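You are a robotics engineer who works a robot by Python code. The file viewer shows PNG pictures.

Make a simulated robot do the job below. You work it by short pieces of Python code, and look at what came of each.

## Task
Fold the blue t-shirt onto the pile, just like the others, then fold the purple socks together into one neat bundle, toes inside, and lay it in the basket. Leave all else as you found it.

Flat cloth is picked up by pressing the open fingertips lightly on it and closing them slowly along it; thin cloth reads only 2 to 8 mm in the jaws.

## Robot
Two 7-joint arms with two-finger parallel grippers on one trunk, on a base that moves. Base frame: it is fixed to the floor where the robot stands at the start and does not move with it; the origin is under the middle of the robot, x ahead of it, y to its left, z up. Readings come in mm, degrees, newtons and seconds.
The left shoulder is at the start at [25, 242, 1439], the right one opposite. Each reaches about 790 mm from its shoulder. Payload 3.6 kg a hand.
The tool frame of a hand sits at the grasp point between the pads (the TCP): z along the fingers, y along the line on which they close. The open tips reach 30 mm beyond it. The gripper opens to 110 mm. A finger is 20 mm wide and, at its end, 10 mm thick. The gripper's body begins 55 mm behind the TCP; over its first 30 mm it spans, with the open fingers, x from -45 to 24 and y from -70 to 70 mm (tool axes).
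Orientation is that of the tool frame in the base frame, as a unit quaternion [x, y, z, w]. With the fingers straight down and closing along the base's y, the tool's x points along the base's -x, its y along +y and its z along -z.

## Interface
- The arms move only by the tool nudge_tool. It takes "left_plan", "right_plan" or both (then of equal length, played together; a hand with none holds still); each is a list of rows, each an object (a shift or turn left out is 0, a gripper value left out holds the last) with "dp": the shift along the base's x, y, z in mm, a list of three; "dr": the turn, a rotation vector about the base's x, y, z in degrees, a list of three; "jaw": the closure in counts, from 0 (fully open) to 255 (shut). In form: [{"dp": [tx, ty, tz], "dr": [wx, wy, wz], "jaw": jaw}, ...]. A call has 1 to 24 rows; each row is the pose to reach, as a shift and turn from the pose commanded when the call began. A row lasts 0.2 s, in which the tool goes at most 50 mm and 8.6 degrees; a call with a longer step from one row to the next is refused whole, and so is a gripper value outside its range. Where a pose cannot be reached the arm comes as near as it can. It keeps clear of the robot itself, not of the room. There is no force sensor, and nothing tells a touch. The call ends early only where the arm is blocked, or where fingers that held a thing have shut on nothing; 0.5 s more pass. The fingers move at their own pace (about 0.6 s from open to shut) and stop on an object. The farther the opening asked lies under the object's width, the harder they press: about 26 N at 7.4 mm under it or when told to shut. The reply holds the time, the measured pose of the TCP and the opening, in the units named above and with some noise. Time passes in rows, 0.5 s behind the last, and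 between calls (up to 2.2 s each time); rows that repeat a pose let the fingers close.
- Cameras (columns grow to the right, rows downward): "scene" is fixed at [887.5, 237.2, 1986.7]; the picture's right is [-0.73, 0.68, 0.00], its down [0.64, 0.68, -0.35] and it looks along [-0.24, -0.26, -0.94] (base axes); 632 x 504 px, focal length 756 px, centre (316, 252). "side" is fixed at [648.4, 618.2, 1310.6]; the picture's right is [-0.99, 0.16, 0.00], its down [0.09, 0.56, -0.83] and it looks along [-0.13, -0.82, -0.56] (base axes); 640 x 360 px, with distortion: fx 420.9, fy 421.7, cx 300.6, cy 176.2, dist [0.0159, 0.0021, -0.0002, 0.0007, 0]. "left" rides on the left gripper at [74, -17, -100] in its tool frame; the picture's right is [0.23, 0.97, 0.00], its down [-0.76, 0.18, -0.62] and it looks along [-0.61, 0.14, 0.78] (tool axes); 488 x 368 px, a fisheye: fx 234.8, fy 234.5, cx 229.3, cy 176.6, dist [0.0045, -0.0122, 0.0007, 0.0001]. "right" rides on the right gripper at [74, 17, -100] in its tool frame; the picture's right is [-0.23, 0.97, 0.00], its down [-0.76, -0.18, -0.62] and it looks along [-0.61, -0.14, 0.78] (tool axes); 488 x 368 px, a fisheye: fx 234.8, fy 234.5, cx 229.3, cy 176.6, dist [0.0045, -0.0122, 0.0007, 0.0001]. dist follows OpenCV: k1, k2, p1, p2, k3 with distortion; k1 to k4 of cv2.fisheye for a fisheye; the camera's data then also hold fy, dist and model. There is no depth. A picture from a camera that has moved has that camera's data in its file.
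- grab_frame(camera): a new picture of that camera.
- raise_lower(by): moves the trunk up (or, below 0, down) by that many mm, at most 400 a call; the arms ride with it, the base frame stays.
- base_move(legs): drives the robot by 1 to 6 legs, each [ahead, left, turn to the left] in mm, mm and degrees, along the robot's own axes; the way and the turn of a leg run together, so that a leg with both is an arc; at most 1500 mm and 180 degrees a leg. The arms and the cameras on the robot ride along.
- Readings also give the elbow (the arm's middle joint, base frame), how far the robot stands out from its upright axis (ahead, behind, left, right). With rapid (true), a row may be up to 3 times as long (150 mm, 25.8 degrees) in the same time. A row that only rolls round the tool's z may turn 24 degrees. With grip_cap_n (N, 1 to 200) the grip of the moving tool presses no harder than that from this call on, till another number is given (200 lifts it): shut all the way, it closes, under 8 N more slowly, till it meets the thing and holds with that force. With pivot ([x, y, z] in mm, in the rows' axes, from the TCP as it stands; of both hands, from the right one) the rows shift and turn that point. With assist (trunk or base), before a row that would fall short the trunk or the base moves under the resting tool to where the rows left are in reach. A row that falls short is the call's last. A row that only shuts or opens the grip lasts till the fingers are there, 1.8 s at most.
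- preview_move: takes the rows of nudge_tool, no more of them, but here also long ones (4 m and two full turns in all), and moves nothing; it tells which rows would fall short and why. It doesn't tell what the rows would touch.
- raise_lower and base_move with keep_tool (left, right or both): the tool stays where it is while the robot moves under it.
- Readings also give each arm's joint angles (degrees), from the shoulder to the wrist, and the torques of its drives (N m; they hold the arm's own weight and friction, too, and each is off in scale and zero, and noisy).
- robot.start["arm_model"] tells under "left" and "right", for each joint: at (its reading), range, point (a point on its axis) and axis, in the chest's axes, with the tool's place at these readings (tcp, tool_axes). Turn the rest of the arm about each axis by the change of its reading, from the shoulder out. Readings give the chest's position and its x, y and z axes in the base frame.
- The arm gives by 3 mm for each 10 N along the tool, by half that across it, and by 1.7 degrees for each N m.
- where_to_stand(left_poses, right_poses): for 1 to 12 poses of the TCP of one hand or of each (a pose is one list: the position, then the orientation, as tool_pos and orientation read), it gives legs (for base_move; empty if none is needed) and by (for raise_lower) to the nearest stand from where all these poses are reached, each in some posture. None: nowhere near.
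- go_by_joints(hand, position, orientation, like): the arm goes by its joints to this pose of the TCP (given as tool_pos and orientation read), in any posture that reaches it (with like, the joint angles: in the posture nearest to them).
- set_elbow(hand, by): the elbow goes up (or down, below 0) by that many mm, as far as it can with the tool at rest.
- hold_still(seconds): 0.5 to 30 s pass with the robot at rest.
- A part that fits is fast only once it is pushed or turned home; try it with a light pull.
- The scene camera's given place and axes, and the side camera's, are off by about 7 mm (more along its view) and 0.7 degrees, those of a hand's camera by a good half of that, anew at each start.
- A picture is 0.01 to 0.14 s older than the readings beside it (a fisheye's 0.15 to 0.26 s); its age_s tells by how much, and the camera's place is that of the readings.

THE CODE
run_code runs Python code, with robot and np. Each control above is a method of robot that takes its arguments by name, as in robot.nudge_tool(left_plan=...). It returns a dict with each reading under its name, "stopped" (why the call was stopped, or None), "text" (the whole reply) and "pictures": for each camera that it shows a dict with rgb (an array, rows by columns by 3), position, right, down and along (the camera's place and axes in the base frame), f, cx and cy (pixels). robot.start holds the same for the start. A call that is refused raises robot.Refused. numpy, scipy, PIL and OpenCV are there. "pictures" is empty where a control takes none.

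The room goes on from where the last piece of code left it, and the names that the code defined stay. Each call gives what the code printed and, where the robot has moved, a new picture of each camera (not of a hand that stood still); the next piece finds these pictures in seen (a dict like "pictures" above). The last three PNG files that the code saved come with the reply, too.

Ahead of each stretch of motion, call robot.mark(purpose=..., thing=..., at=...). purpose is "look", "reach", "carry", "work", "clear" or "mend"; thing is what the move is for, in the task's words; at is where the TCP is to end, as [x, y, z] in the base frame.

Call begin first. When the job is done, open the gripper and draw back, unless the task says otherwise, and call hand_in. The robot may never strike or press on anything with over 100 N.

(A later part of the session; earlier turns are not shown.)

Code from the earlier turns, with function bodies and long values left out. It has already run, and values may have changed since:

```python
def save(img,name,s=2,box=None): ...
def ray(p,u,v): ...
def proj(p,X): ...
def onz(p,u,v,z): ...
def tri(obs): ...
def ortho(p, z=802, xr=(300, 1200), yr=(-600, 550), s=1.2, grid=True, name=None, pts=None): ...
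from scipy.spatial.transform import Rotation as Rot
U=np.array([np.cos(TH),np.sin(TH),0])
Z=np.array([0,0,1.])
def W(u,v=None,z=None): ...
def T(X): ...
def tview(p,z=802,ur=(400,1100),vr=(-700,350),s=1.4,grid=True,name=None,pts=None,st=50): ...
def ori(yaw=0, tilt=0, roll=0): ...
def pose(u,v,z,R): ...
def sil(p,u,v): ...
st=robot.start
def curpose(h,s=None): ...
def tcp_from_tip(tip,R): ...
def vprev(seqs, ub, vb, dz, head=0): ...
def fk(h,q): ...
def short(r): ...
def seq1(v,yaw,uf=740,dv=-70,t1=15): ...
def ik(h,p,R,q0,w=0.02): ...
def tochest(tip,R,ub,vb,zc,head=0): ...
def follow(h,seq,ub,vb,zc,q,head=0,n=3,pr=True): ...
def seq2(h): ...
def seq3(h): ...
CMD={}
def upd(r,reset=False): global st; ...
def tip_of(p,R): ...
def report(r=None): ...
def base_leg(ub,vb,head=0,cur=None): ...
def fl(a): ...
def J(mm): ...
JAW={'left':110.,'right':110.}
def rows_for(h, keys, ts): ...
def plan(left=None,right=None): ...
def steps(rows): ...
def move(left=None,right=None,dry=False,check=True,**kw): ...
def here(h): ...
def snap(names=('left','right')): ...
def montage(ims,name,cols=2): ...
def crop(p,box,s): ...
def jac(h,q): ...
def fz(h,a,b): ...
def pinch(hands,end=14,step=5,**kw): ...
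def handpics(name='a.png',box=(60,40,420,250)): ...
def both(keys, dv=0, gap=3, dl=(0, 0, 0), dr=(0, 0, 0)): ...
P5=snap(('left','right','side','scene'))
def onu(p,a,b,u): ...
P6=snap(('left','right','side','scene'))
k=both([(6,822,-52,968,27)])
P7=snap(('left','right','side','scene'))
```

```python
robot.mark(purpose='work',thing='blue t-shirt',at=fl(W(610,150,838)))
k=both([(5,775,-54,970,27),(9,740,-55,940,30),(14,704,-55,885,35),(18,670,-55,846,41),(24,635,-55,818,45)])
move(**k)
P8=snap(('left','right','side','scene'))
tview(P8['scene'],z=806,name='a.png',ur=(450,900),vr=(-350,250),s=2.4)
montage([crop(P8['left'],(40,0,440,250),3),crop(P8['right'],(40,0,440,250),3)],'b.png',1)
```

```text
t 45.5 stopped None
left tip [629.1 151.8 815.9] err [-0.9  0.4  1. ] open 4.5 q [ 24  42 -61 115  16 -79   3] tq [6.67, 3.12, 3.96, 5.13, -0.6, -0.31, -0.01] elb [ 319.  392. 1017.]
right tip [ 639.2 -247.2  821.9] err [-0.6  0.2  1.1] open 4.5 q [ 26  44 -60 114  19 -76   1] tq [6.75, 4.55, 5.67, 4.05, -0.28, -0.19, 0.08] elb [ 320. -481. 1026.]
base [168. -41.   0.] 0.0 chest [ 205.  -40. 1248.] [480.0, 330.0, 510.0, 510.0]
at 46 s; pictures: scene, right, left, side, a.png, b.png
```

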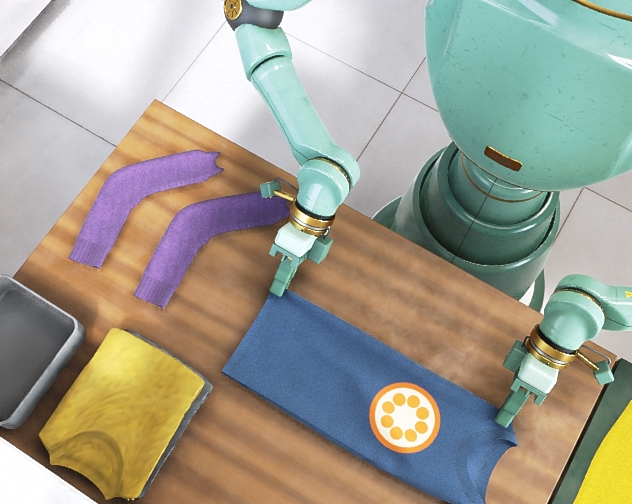

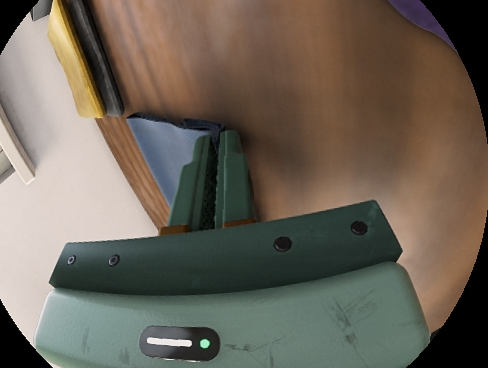

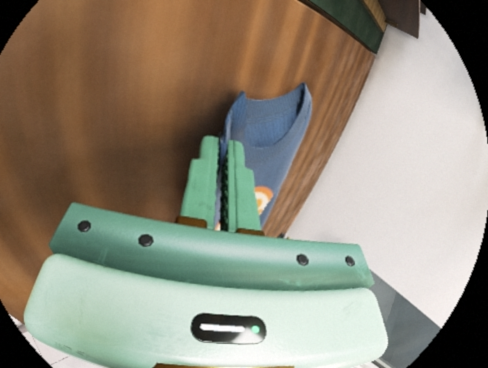

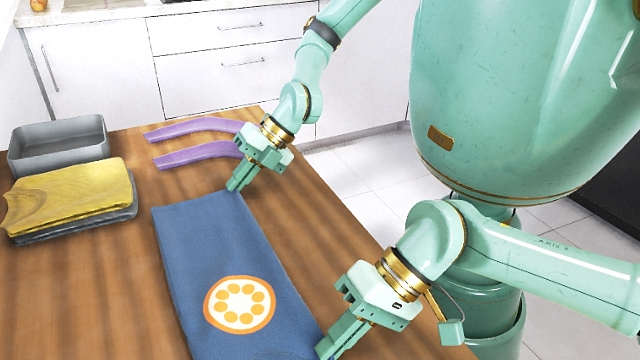

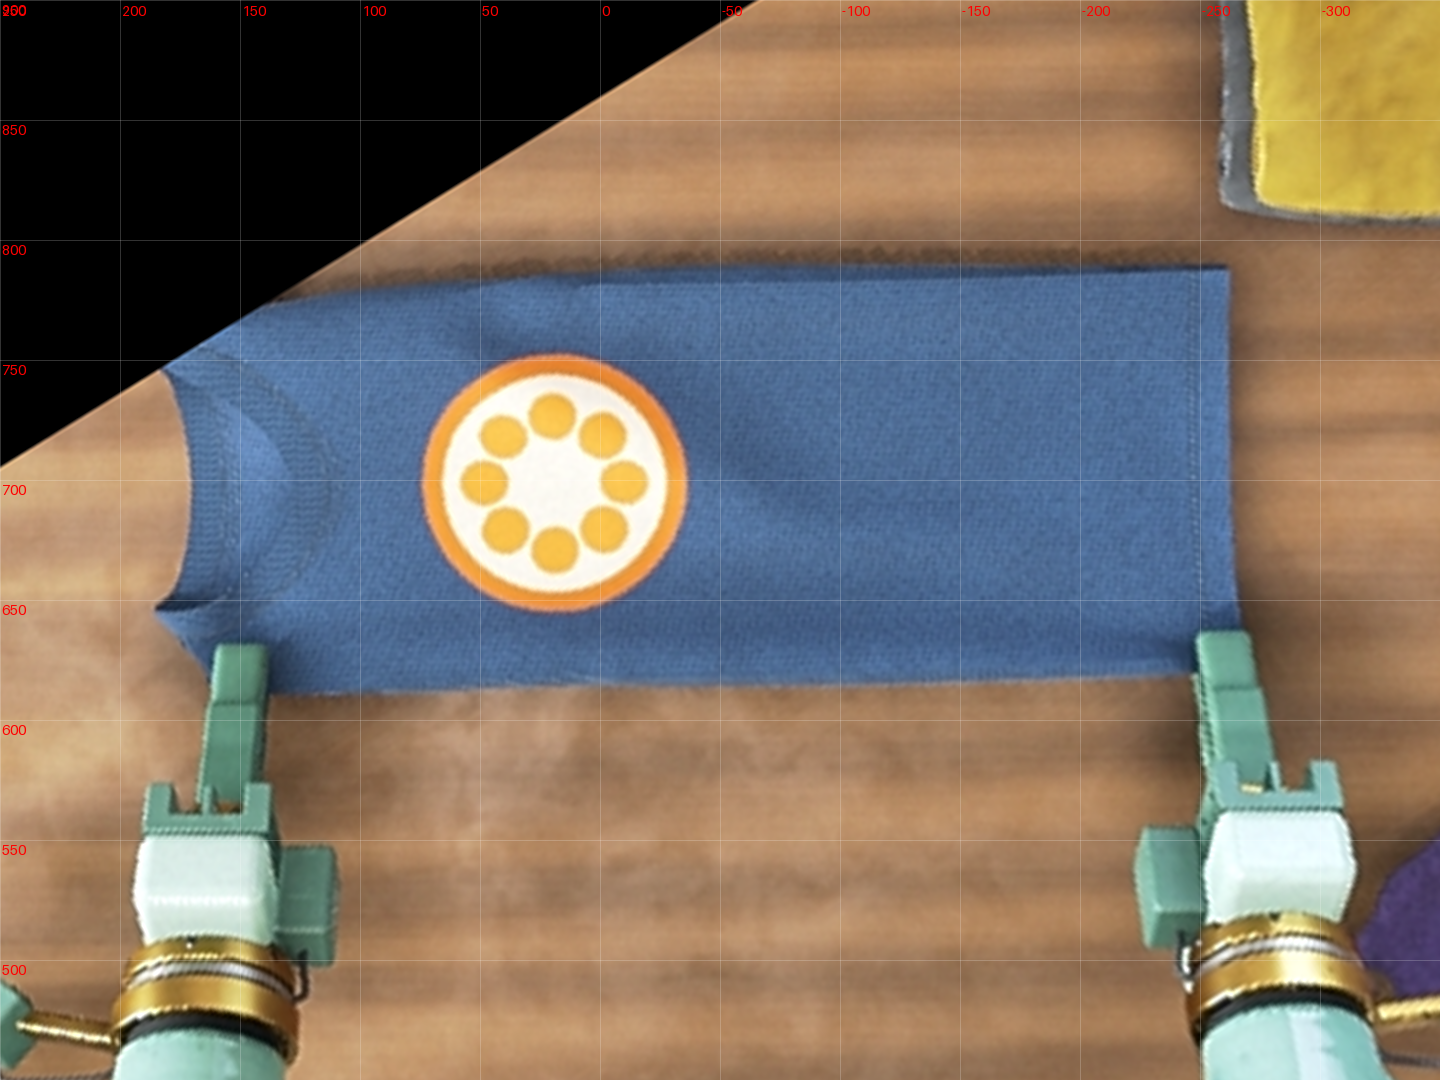

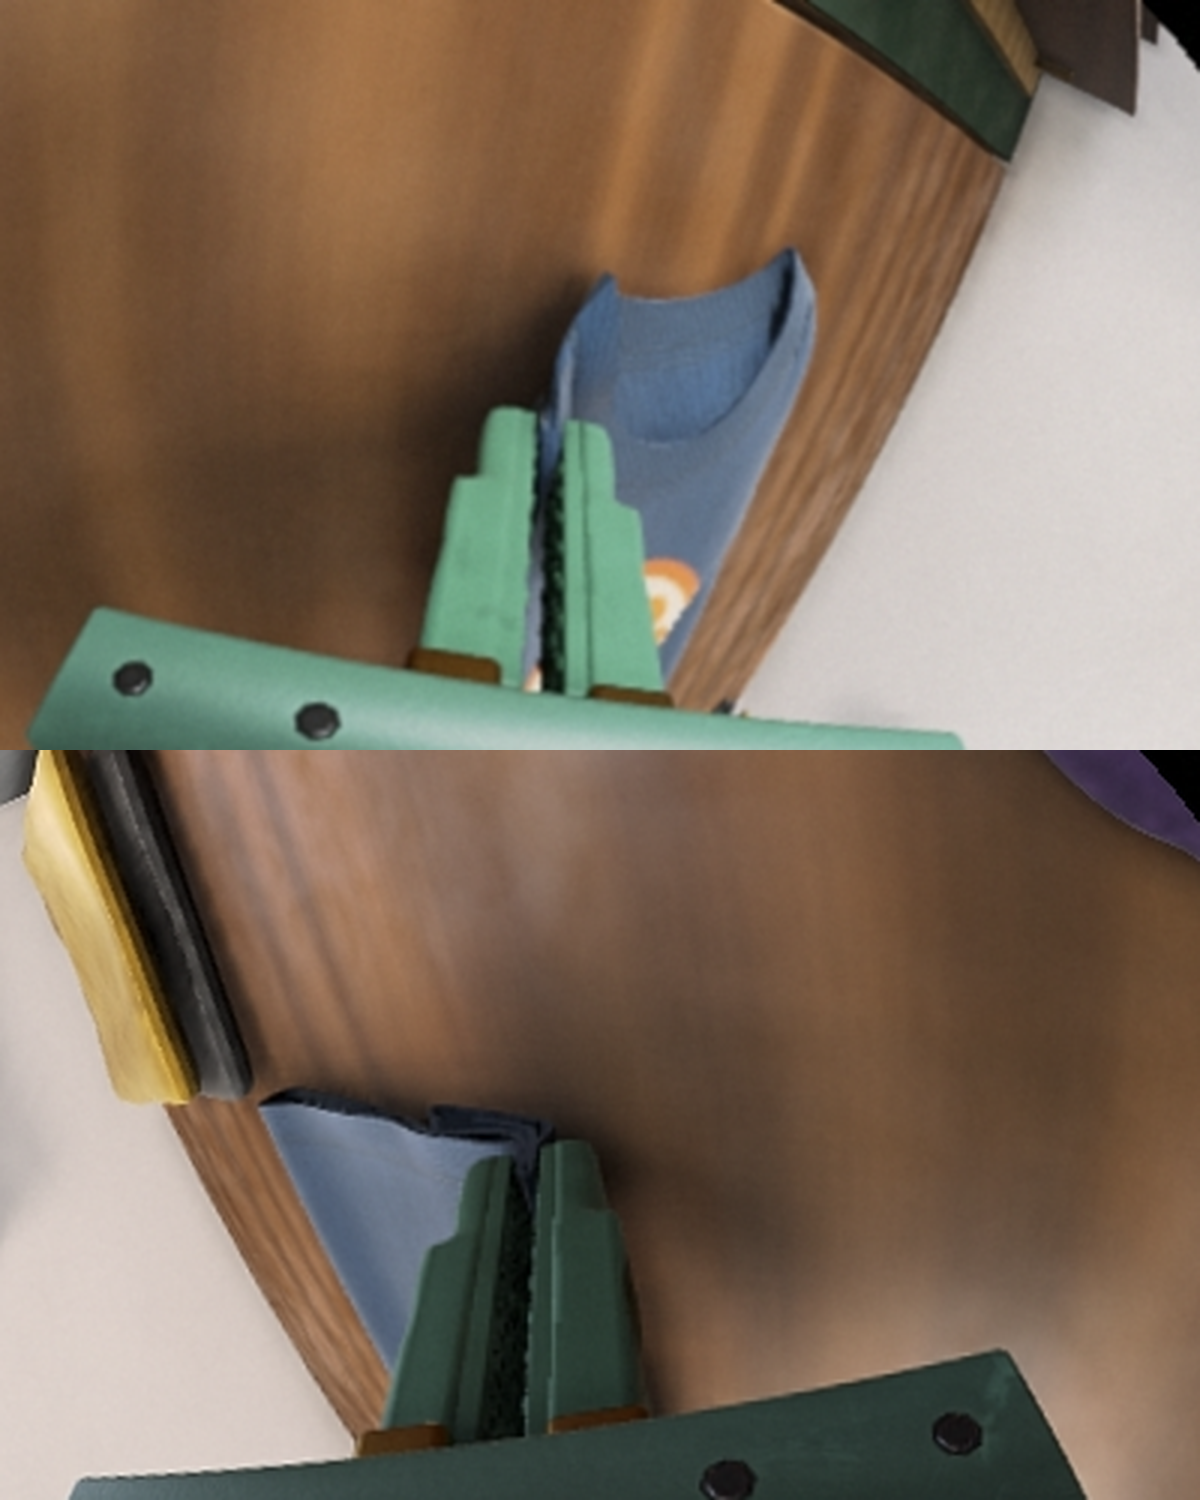

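```python
robot.mark(purpose='clear',thing='blue t-shirt',at=fl(W(560,150,890)))
l,r_=here('left'),here('right')
def rel(p,R,du):
    a=p+[du,0,-1]
    return [(2,a,R,0),(3,a+[0,0,2],R,22),(6,a+[-18,0,4],R,22),(10,a+[-45,0,45],R,30)]
pl=plan(left=rel(l,ori(-90,45),-7),right=rel(r_,ori(90,45),-4))
for h in pl: print(pl[h][0])
move(left=rel(l,ori(-90,45),-7),right=rel(r_,ori(90,45),-4))
P9=snap(('left','right','side','scene'))
tview(P9['scene'],z=806,name='a.png',ur=(450,900),vr=(-350,250),s=2.4)
save(P9['side']['rgb'],'b.png',4,(100,160,400,360))
montage([crop(P9['left'],(40,0,440,250),3),crop(P9['right'],(40,0,440,250),3)],'c.png',1)
```

```text
[{'dp': [-3.38, -0.92, -0.5], 'dr': [0.0, 0.0, 0.0]}, {'dp': [-6.75, -1.85, -1.0], 'dr': [0.0, 0.0, 0.0]}, {'dp': [-6.75, -1.85, 1.0], 'dr': [0.0, 0.0, 0.0], 'jaw': 204}, {'dp': [-9.9, -2.71, 1.74], 'dr': [0.0, 0.0, 0.0]}, {'dp': [-16.9, -4.62, 2.19], 'dr': [0.0, 0.0, 0.0]}, {'dp': [-24.11, -6.6, 3.0], 'dr': [0.0, 0.0, 0.0]}, {'dp': [-31.62, -8.65, 10.08], 'dr': [0.0, 0.0, 0.0]}, {'dp': [-40.19, -10.99, 24.1], 'dr': [0.0, 0.0, 0.0], 'jaw': 195}, {'dp': [-47.23, -12.92, 37.82], 'dr': [0.0, 0.0, 0.0]}, {'dp': [-50.16, -13.72, 44.0], 'dr': [0.0, 0.0, 0.0], 'jaw': 185}]
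[{'dp': [-1.93, -0.53, -0.5], 'dr': [-0.0, -0.0, -0.0]}, {'dp': [-3.86, -1.06, -1.0], 'dr': [-0.0, -0.0, -0.0]}, {'dp': [-3.86, -1.06, 1.0], 'dr': [-0.0, -0.0, -0.0], 'jaw': 204}, {'dp': [-7.0, -1.92, 1.74], 'dr': [-0.0, -0.0, -0.0]}, {'dp': [-14.0, -3.83, 2.19], 'dr': [-0.0, -0.0, -0.0]}, {'dp': [-21.22, -5.81, 3.0], 'dr': [-0.0, -0.0, -0.0]}, {'dp': [-28.73, -7.86, 10.08], 'dr': [-0.0, -0.0, -0.0]}, {'dp': [-37.3, -10.2, 24.1], 'dr': [-0.0, -0.0, -0.0], 'jaw': 195}, {'dp': [-44.34, -12.13, 37.82], 'dr': [-0.0, -0.0, -0.0]}, {'dp': [-47.26, -12.93, 44.0], 'dr': [-0.0, -0.0, -0.0], 'jaw': 185}]
t 48.1 stopped None
left tip [576.8 152.  859.8] err [-1.1  0.5  0.9] open 30.5 q [ 18  46 -58 130  19 -91   7] tq [5.44, 3.11, 3.52, 5.57, -0.51, -0.35, -0.08] elb [ 292.  411. 1023.]
right tip [ 590.5 -247.5  866.2] err [-0.3 -0.   1.4] open 30.5 q [ 21  49 -57 129  23 -88   6] tq [5.1, 4.0, 4.91, 3.82, -0.44, -0.05, 0.18] elb [ 296. -501. 1035.]
base [168. -41.   0.] 0.0 chest [ 205.  -40. 1248.] [440.0, 330.0, 520.0, 530.0]
at 48 s; pictures: scene, right, left, side, a.png, b.png, c.png
```

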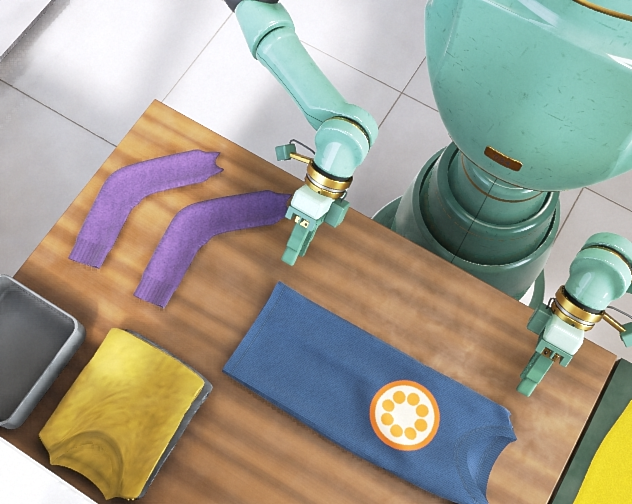

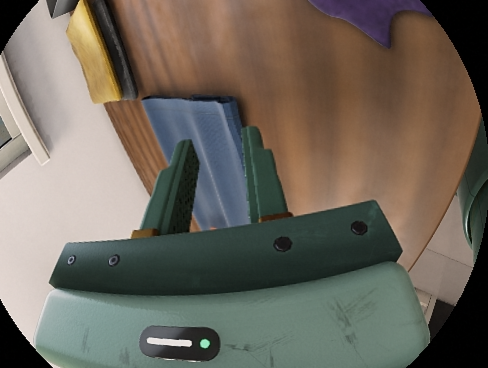

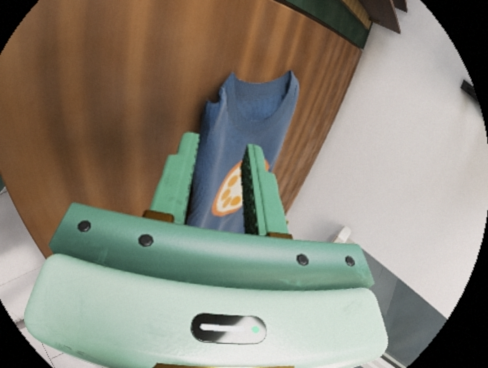

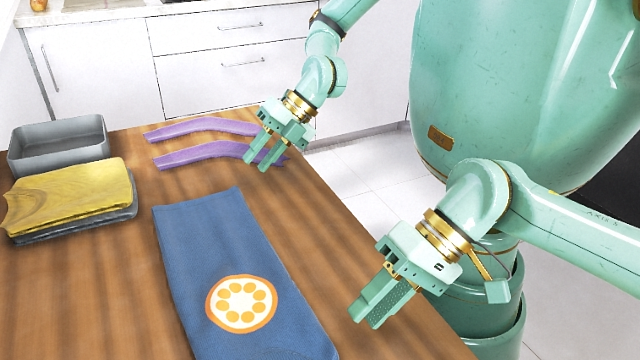

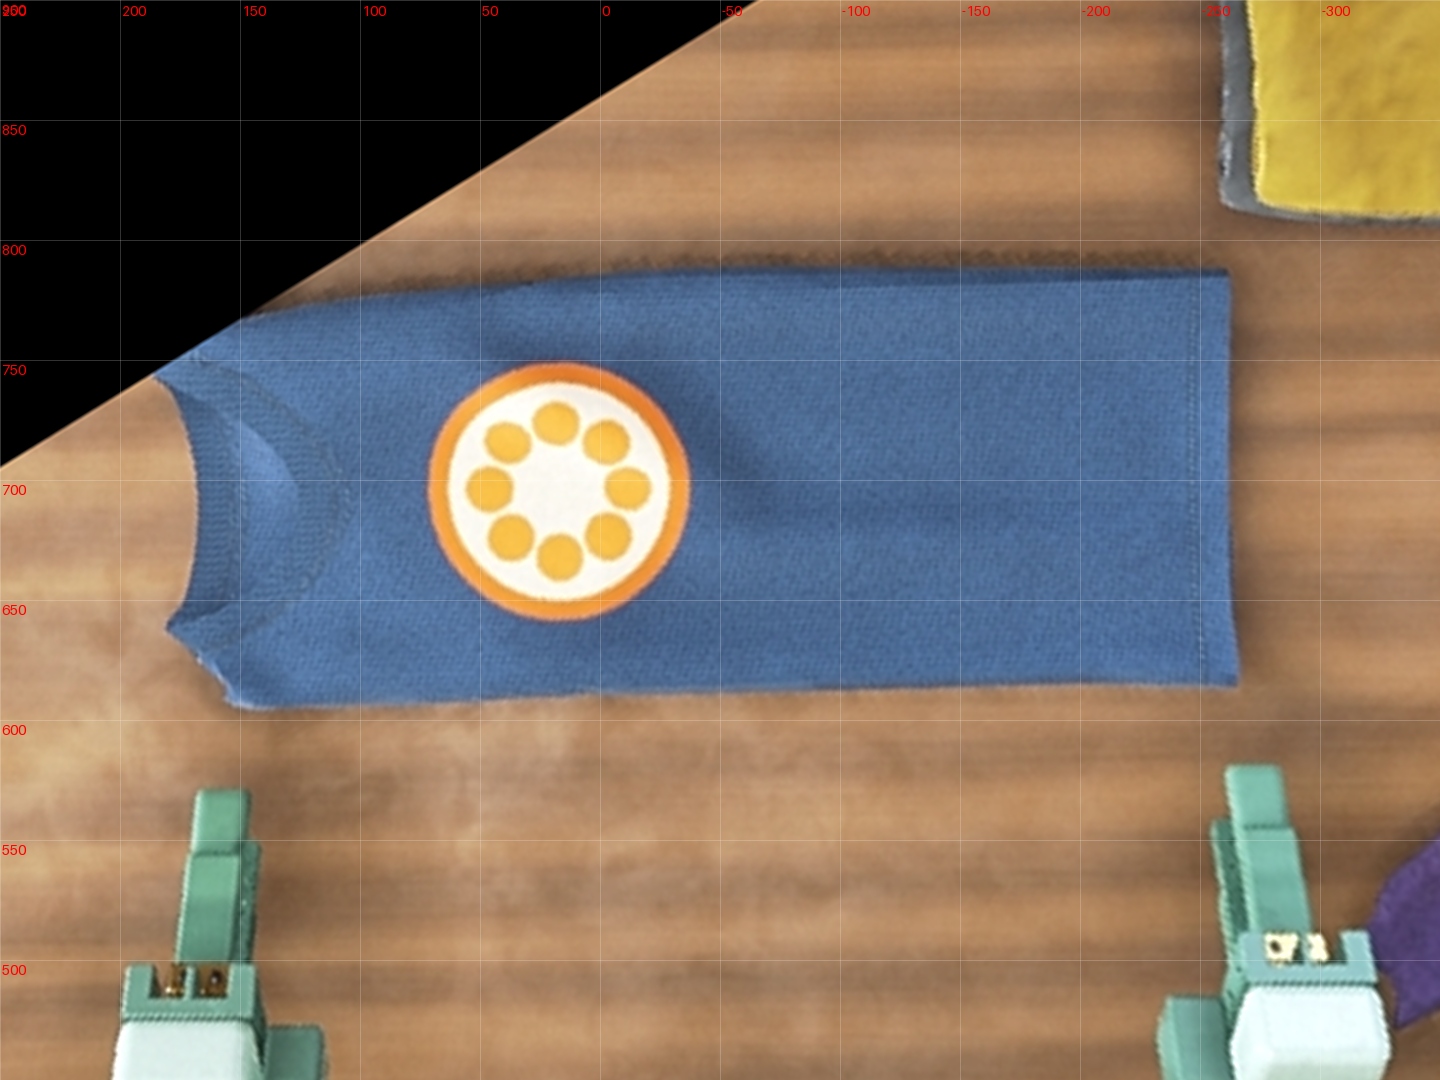

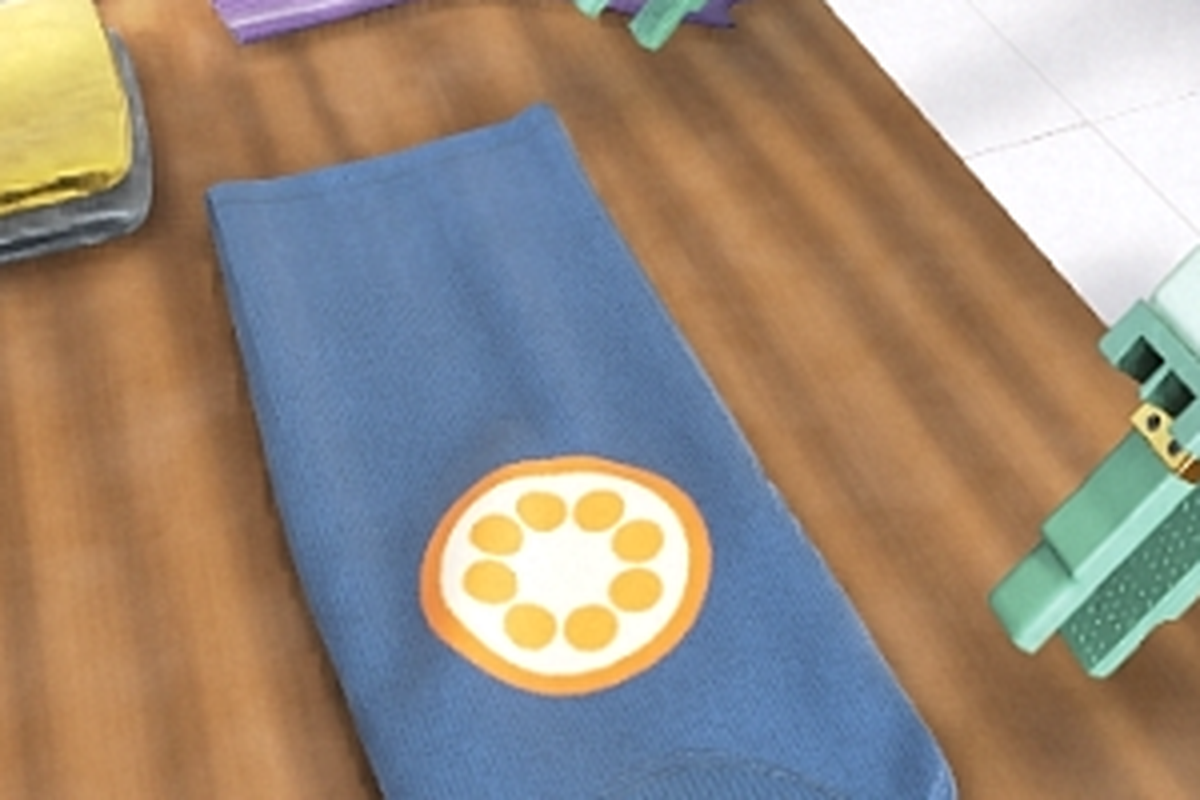

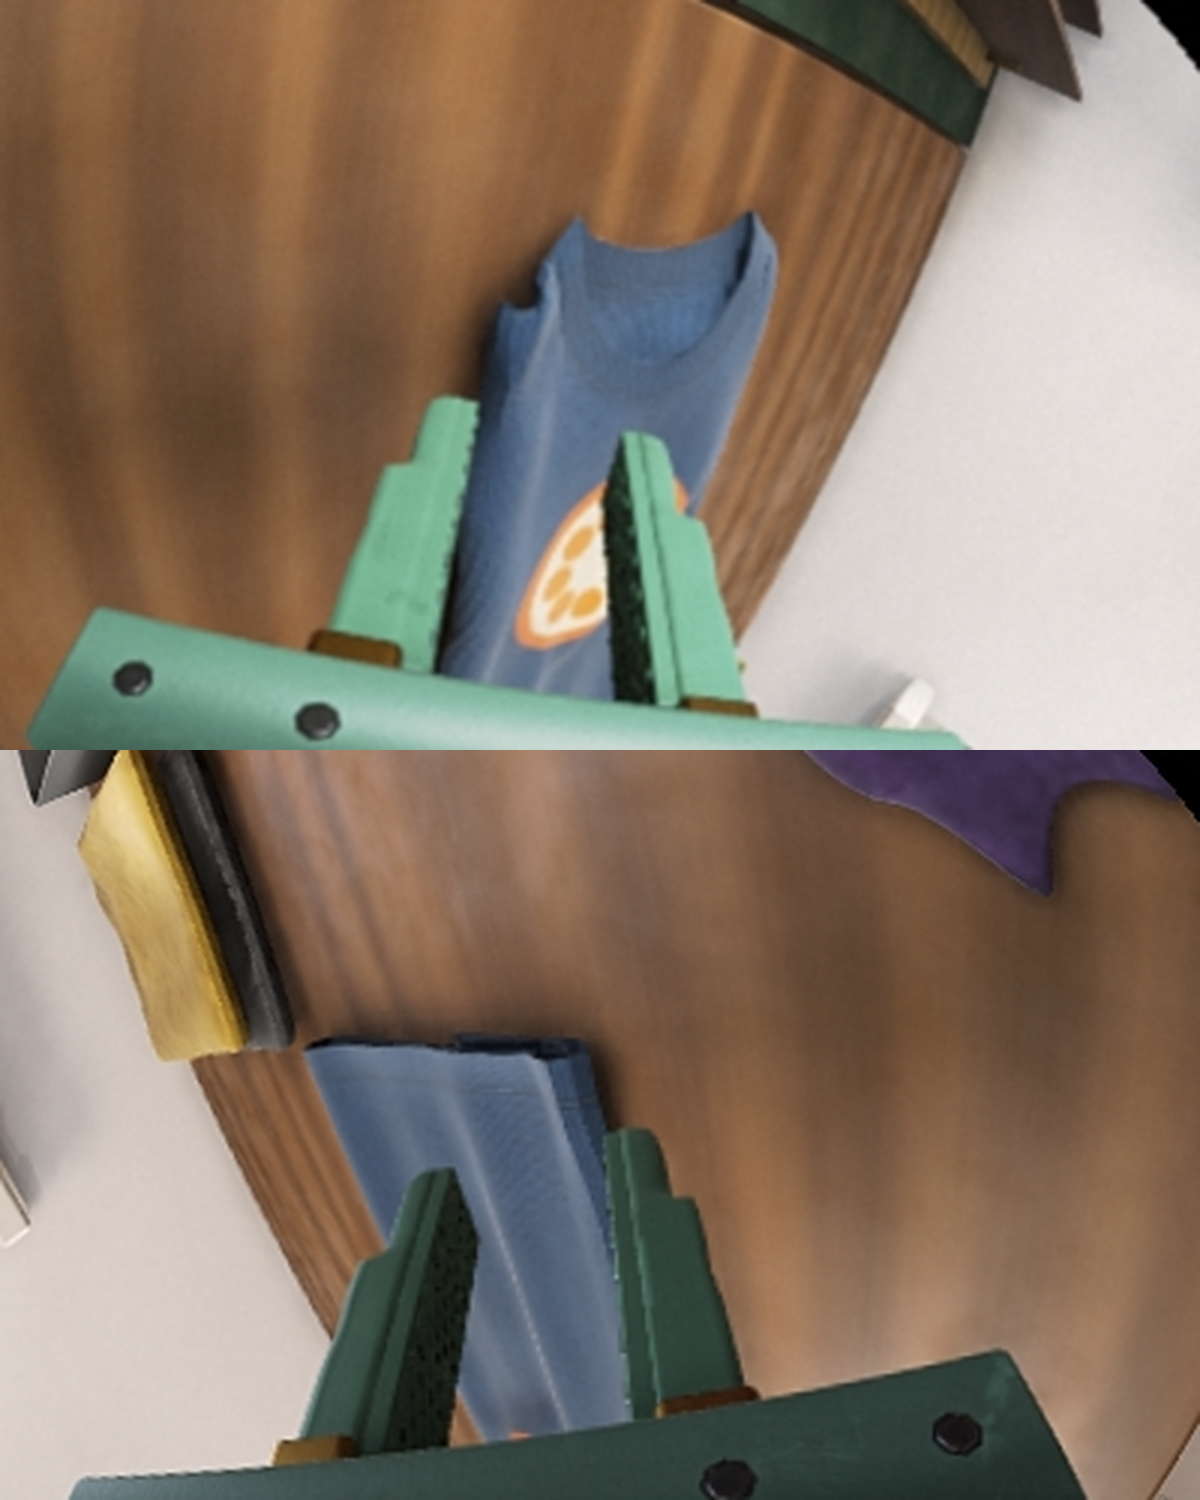

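```python
def onv(p,a,b,v):
    o,d=ray(p,a,b); o=T(o);d=T(d); return (o+d*(v-o[1])/d[1]).round()
for q in [(412,20),(410,100),(418,158),(450,190),(435,212),(415,240),(400,260)]: print(q,onv(P5['side'],*q,-41))
def vprev(seqs,ub,vb,dz=0,head=0):
    x0,y0,h0=st['robot x, y, heading']
    M=Rot.from_euler('z',h0-15.3-head,degrees=True); kw={}
    for h,seq in seqs.items():
        p0,R0=CMD[h]; rows=[]
        for tip,R in seq:
            p=M.apply(tcp_from_tip(tip,R)-W(ub,vb,0))+[x0,y0,dz]; Rn=M*R
            rows.append({'dp':fl(p-p0),'dr':fl(np.degrees((Rn*R0.inv()).as_rotvec()))})
        kw[h+'_plan']=rows
    return robot.preview_move(**kw)
def pair(c,ang,tilt,half=74,spread=0):
    # c: midpoint of the held edge; ang: 0 = hands side by side along v (left at +v), -90 = left hand further from the robot
    Rz=Rot.from_rotvec(np.radians(ang)*Z); e=Rot.from_euler('z',ang,degrees=True).apply([0,1,0])
    return ((np.array(c)+half*e,Rz*Rot.from_rotvec(-np.radians(spread)*U)*ori(-90,tilt)),(np.array(c)-half*e,Rz*Rot.from_rotvec(np.radians(spread)*U)*ori(90,tilt)))
def carryseq(spread=0):
    ks=[((700,-51,900),-90,0),((700,-51,803),-90,0),((700,-51,1060),-90,5),((780,-200,1090),-45,30),((900,-347,1090),0,50),((1010,-347,1070),0,55),((920,-347,950),0,50),((828,-347,845),0,45),((790,-347,890),0,45)]
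    ps=[pair(*k,spread=spread) for k in ks]
    return {'left':[p[0] for p in ps],'right':[p[1] for p in ps]}
for ub,vb,hd in [(280,-245,0),(280,-200,0),(270,-220,0),(280,-160,-10),(280,-120,-15)]:
  for sp in (0,6):
    print(ub,vb,hd,sp,short(vprev(carryseq(sp),ub,vb,0,hd)))
```

```text
(412, 20) [ 413.  -41. 1166.]
(410, 100) [ 395.  -41. 1049.]
(418, 158) [359. -41. 937.]
(450, 190) [267. -41. 843.]
(435, 212) [292. -41. 799.]
(415, 240) [328. -41. 740.]
(400, 260) [357. -41. 698.]
280 -245 0 0 right hand would fall short: row 2, 3 (row 2: joint 2 at its end; short by 57.0 mm and 0.0 degrees; another posture of the arm reaches the last pose)
280 -245 0 6 right hand would fall short: row 2, 3 (row 2: joint 2 at its end; short by 24.0 mm and 0.0 degrees; another posture of the arm reaches the last pose)
280 -200 0 0 every row is in reach
280 -200 0 6 every row is in reach
270 -220 0 0 every row is in reach
270 -220 0 6 every row is in reach
280 -160 -10 0 every row is in reach
280 -160 -10 6 every row is in reach
280 -120 -15 0 every row is in reach
280 -120 -15 6 every row is in reach
at 48 s; pictures: scene, side
```

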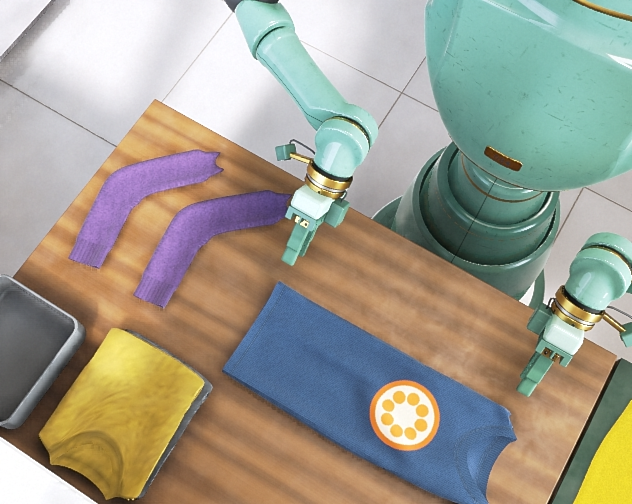

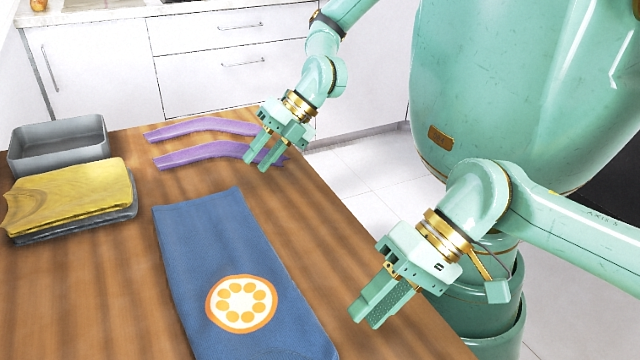

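```python
pv=short(vprev(carryseq(0),260,-200,0,0)); print(pv)
if 'every row' in pv:
    robot.mark(purpose='reach',thing='blue t-shirt',at=fl(W(771,-51,870)))
    leg=base_leg(260,-200); print(leg)
    r=robot.base_move(legs=[leg]); upd(r,True); report()
    if not r['stopped']:
        l,r_=here('left'),here('right')
        move(left=[(8,(l+[775,-45,880])/2+[10,15,25],ori(-135,22),42),(18,(772,-51,845),ori(-180),54)],
             right=[(8,(r_+[632,-51,880])/2+[-10,-20,25],ori(45,22),42),(18,(632,-51,845),ori(0),54)])
```

```text
every row is in reach
[91.7, -158.9, 0.0]
t 50.0 stopped None
left tip [669.   -7.9 859.7] err [0. 0. 0.] open 30.5 q [ 18  46 -58 130  19 -91   7] tq [4.88, 3.53, 3.46, 5.63, -0.51, -0.35, -0.03] elb [ 383.  252. 1023.]
right tip [ 682.5 -406.6  866. ] err [0. 0. 0.] open 30.5 q [ 21  49 -57 129  22 -88   6] tq [4.83, 4.78, 5.08, 4.38, -0.4, 0.06, 0.09] elb [ 389. -660. 1035.]
base [ 257. -196.    0.] 0.2 chest [ 297. -200. 1248.] [440.0, 300.0, 520.0, 530.0]
t 55.7 stopped None
left tip [771.6 -50.2 844.4] err [-0.5  0.8 -0.6] open 52.6 q [  58   24  -65   80   91 -110  -97] tq [13.97, 0.8, 5.24, 4.11, 0.03, -0.15, -0.06] elb [ 559.  147. 1078.]
right tip [632.  -50.8 844.7] err [ 0.2  0.2 -0.3] open 52.9 q [  56  -16  -77   67   84 -116  114] tq [9.45, -6.04, 5.02, 4.12, 0.28, 0.09, 0.09] elb [ 543. -327. 1064.]
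base [ 257. -195.    0.] 0.2 chest [ 296. -198. 1248.] [610.0, 300.0, 420.0, 310.0]
at 56 s; pictures: scene, right, left, side
```

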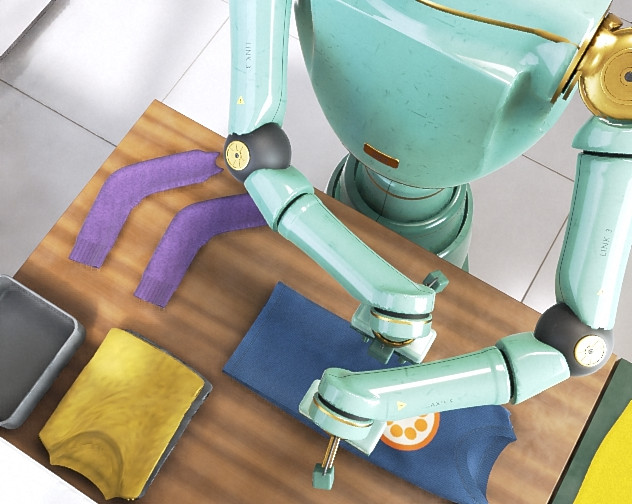

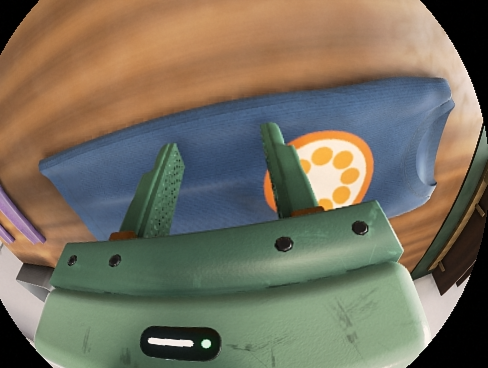

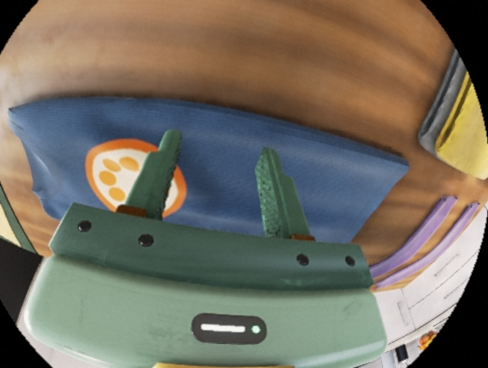

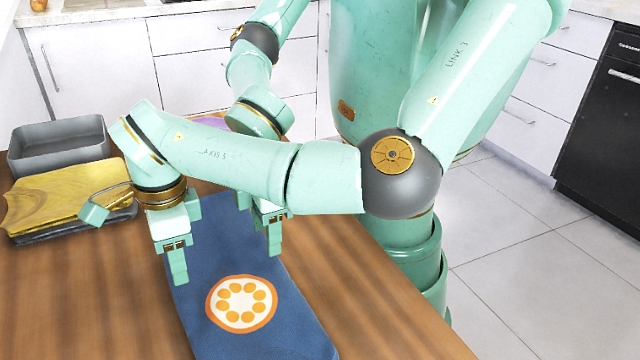

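```python
COR={'left':np.array([6.5,4.5,0]),'right':np.array([1.5,6.3,0])}
def cal(p,h,s=None):
    q=dict(p); R=curpose(h,s)[1]; q['position']=np.array(p['position'])+R.apply(COR[h]); return q
def foot(h,tip,R,op):
    return [np.array(tip)+T(R.apply([a,b,0])) for a in (-10,10) for b in (-op/2,op/2,-op/2-10,op/2+10)]
P10=snap()
a=tview(cal(P10['left'],'left'),z=805,ur=(680,850),vr=(-290,210),s=3,pts=foot('left',here('left'),CMD['left'][1],53))
b=tview(cal(P10['right'],'right'),z=812,ur=(560,730),vr=(-290,210),s=3,pts=foot('right',here('right'),CMD['right'][1],53))
montage([a,b],'a.png',1)
```

```text
at 56 s; pictures: a.png
```

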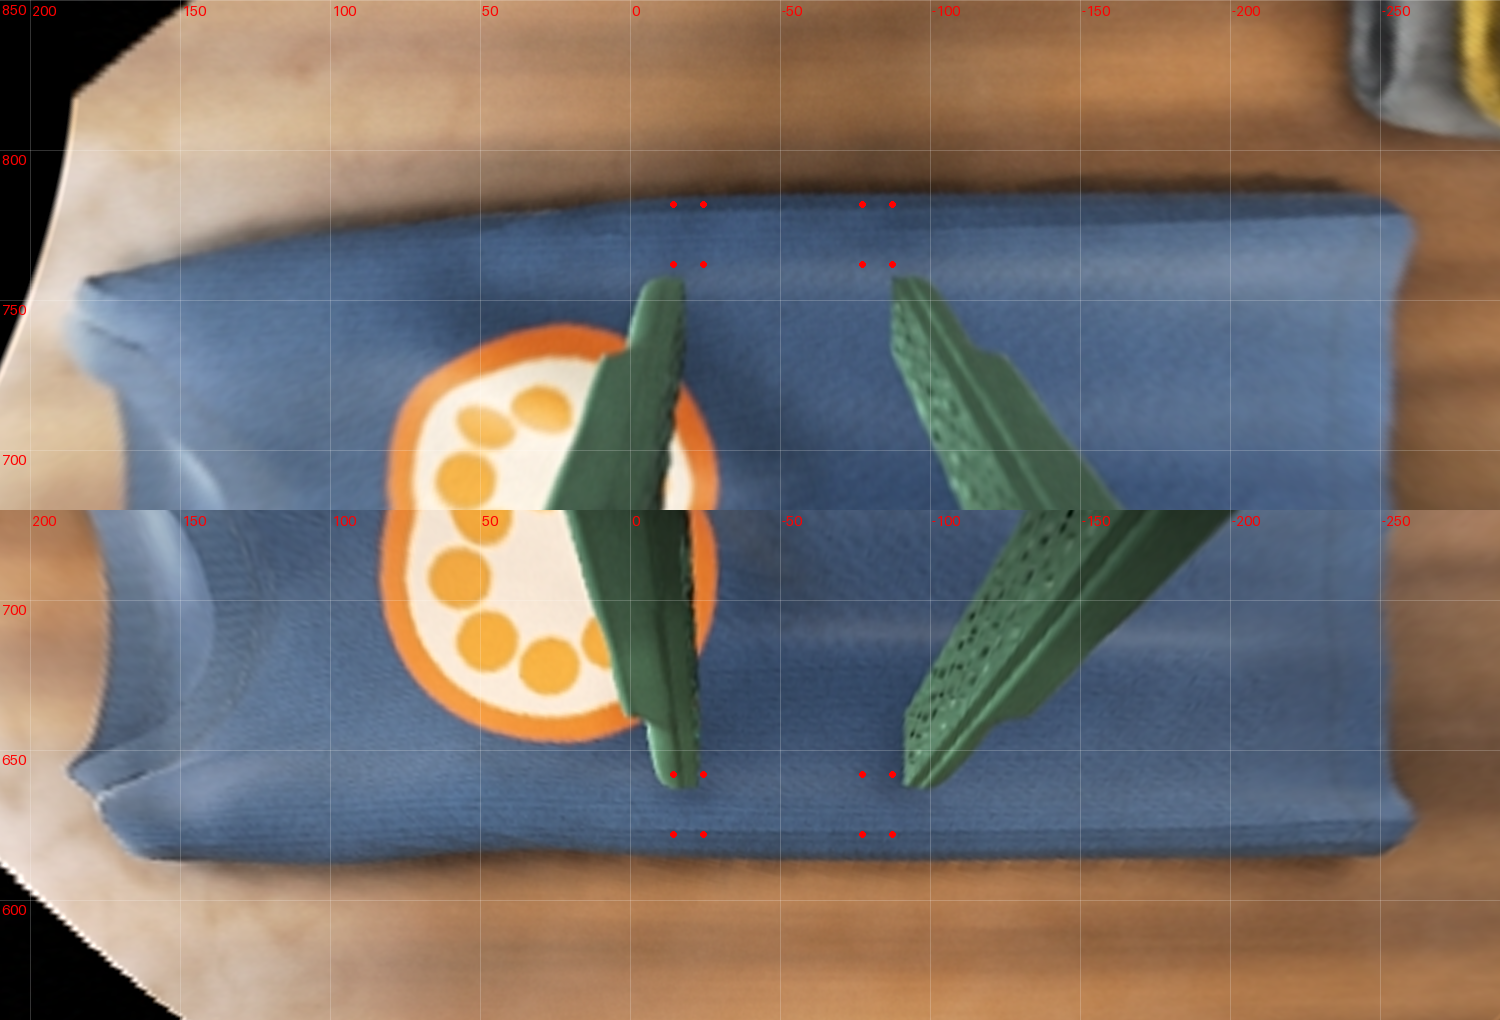

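```python
free=st
move(left=[(4,(772,-42,815),ori(-180)),(7,(772,-42,802),ori(-180))],right=[(4,(631,-42,819),ori(0)),(7,(631,-42,806),ori(0))])
print('push N',fz('left',free,st),fz('right',free,st))
P11=handpics()
```

```text
t 57.5 stopped None
left tip [771.4 -40.6 803.2] err [-0.8  1.5  1.2] open 52.6 q [  55   23  -65   74   85 -103 -104] tq [12.28, 0.63, 3.97, 3.99, 0.02, -0.06, -0.05] elb [ 549.  142. 1063.]
right tip [630.8 -41.  807.7] err [-0.2  0.9  1.7] open 52.6 q [  53  -19  -78   58   77 -107  107] tq [8.33, -5.73, 3.88, 3.53, 0.24, 0.15, 0.2] elb [ 530. -311. 1058.]
base [ 257. -195.    0.] 0.2 chest [ 296. -199. 1249.] [610.0, 300.0, 420.0, 310.0]
push N 3.5 3.1
at 58 s; pictures: scene, right, left, side, a.png
```

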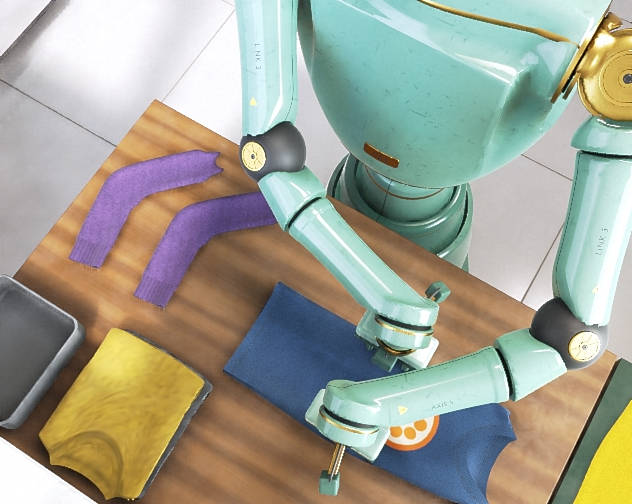

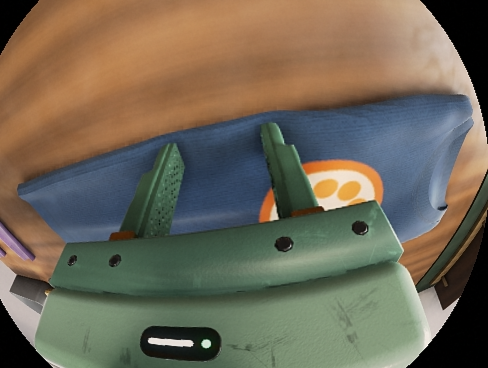

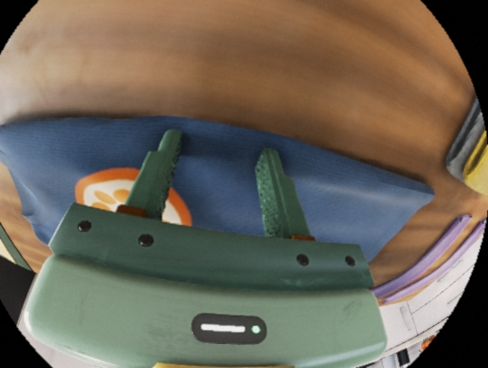

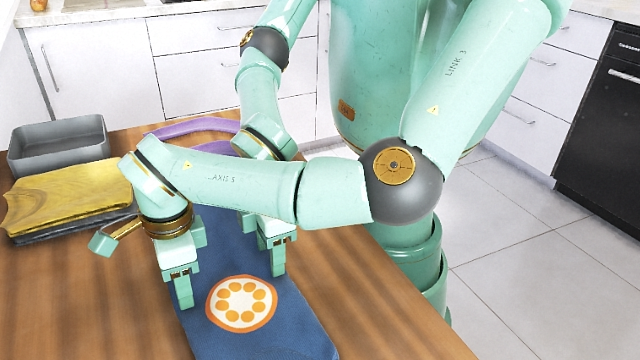

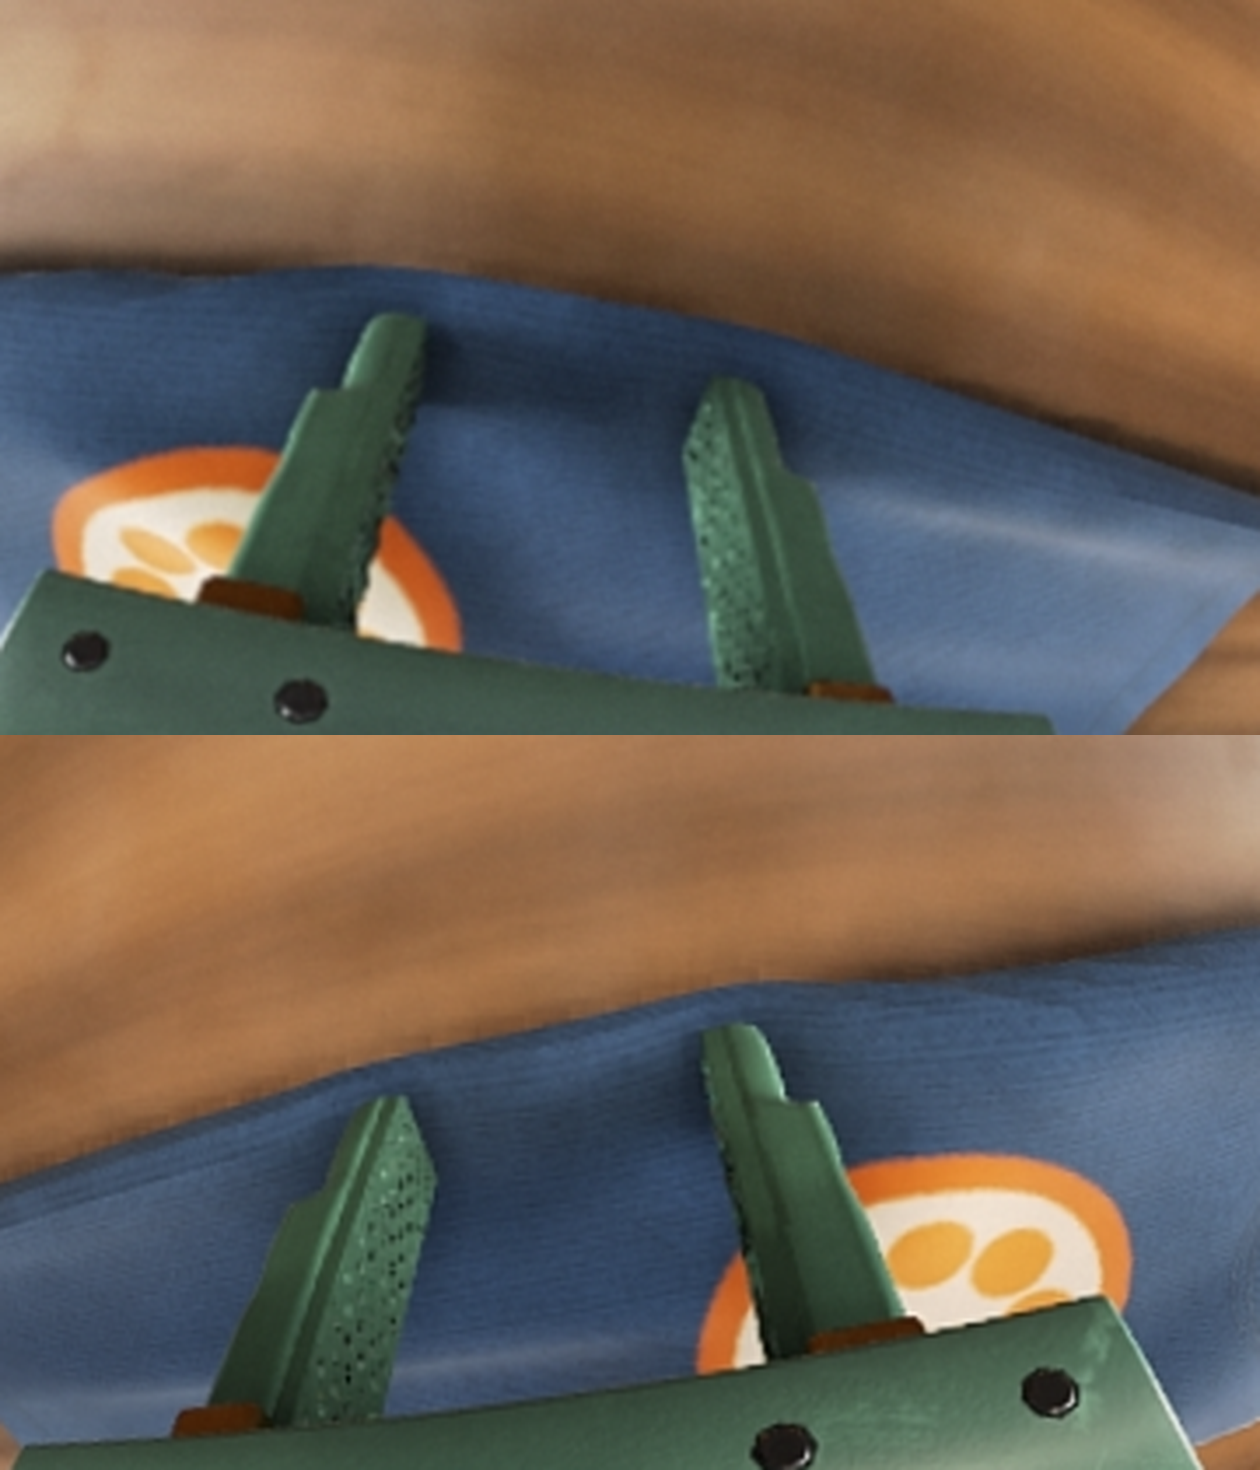

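```python
def pinch(hands,dz=-1.3,end=15,step=3.6,**kw):
    n=int(np.ceil((max(JAW[h] for h in hands)-end)/step)); args={}
    for h in hands:
        d=dz[h] if isinstance(dz,dict) else dz
        rows=[{'dp':[0,0,d*0.8]}]+[{'dp':[0,0,float(d*(0.8+0.2*(i+1)/n))],'jaw':J(o)} for i,o in enumerate(np.linspace(JAW[h],end,n+1)[1:])]+[{'dp':[0,0,d],'jaw':255}]
        args[h+'_plan']=rows; JAW[h]=0.; CMD[h]=(CMD[h][0]+[0,0,d],CMD[h][1])
    r=robot.nudge_tool(**args,**kw); upd(r); report(); return r
robot.mark(purpose='work',thing='blue t-shirt',at=fl(CMD['left'][0]))
pinch(['left','right'])
P12=handpics()
```

```text
t 67.1 stopped None
left tip [771.9 -40.7 803.1] err [-0.2  1.3  2.4] open 7.6 q [  55   23  -65   74   85 -103 -104] tq [11.16, 0.26, 3.47, 3.54, 0.16, -0.03, -0.02] elb [ 550.  141. 1063.]
right tip [630.4 -41.  807.6] err [-0.5  1.   2.9] open 8.4 q [  53  -19  -78   58   77 -107  107] tq [6.93, -4.76, 3.52, 2.24, 0.2, 0.02, 0.12] elb [ 530. -311. 1058.]
base [ 257. -195.    0.] 0.2 chest [ 296. -199. 1248.] [610.0, 300.0, 420.0, 310.0]
at 67 s; pictures: scene, right, left, side, a.png
```

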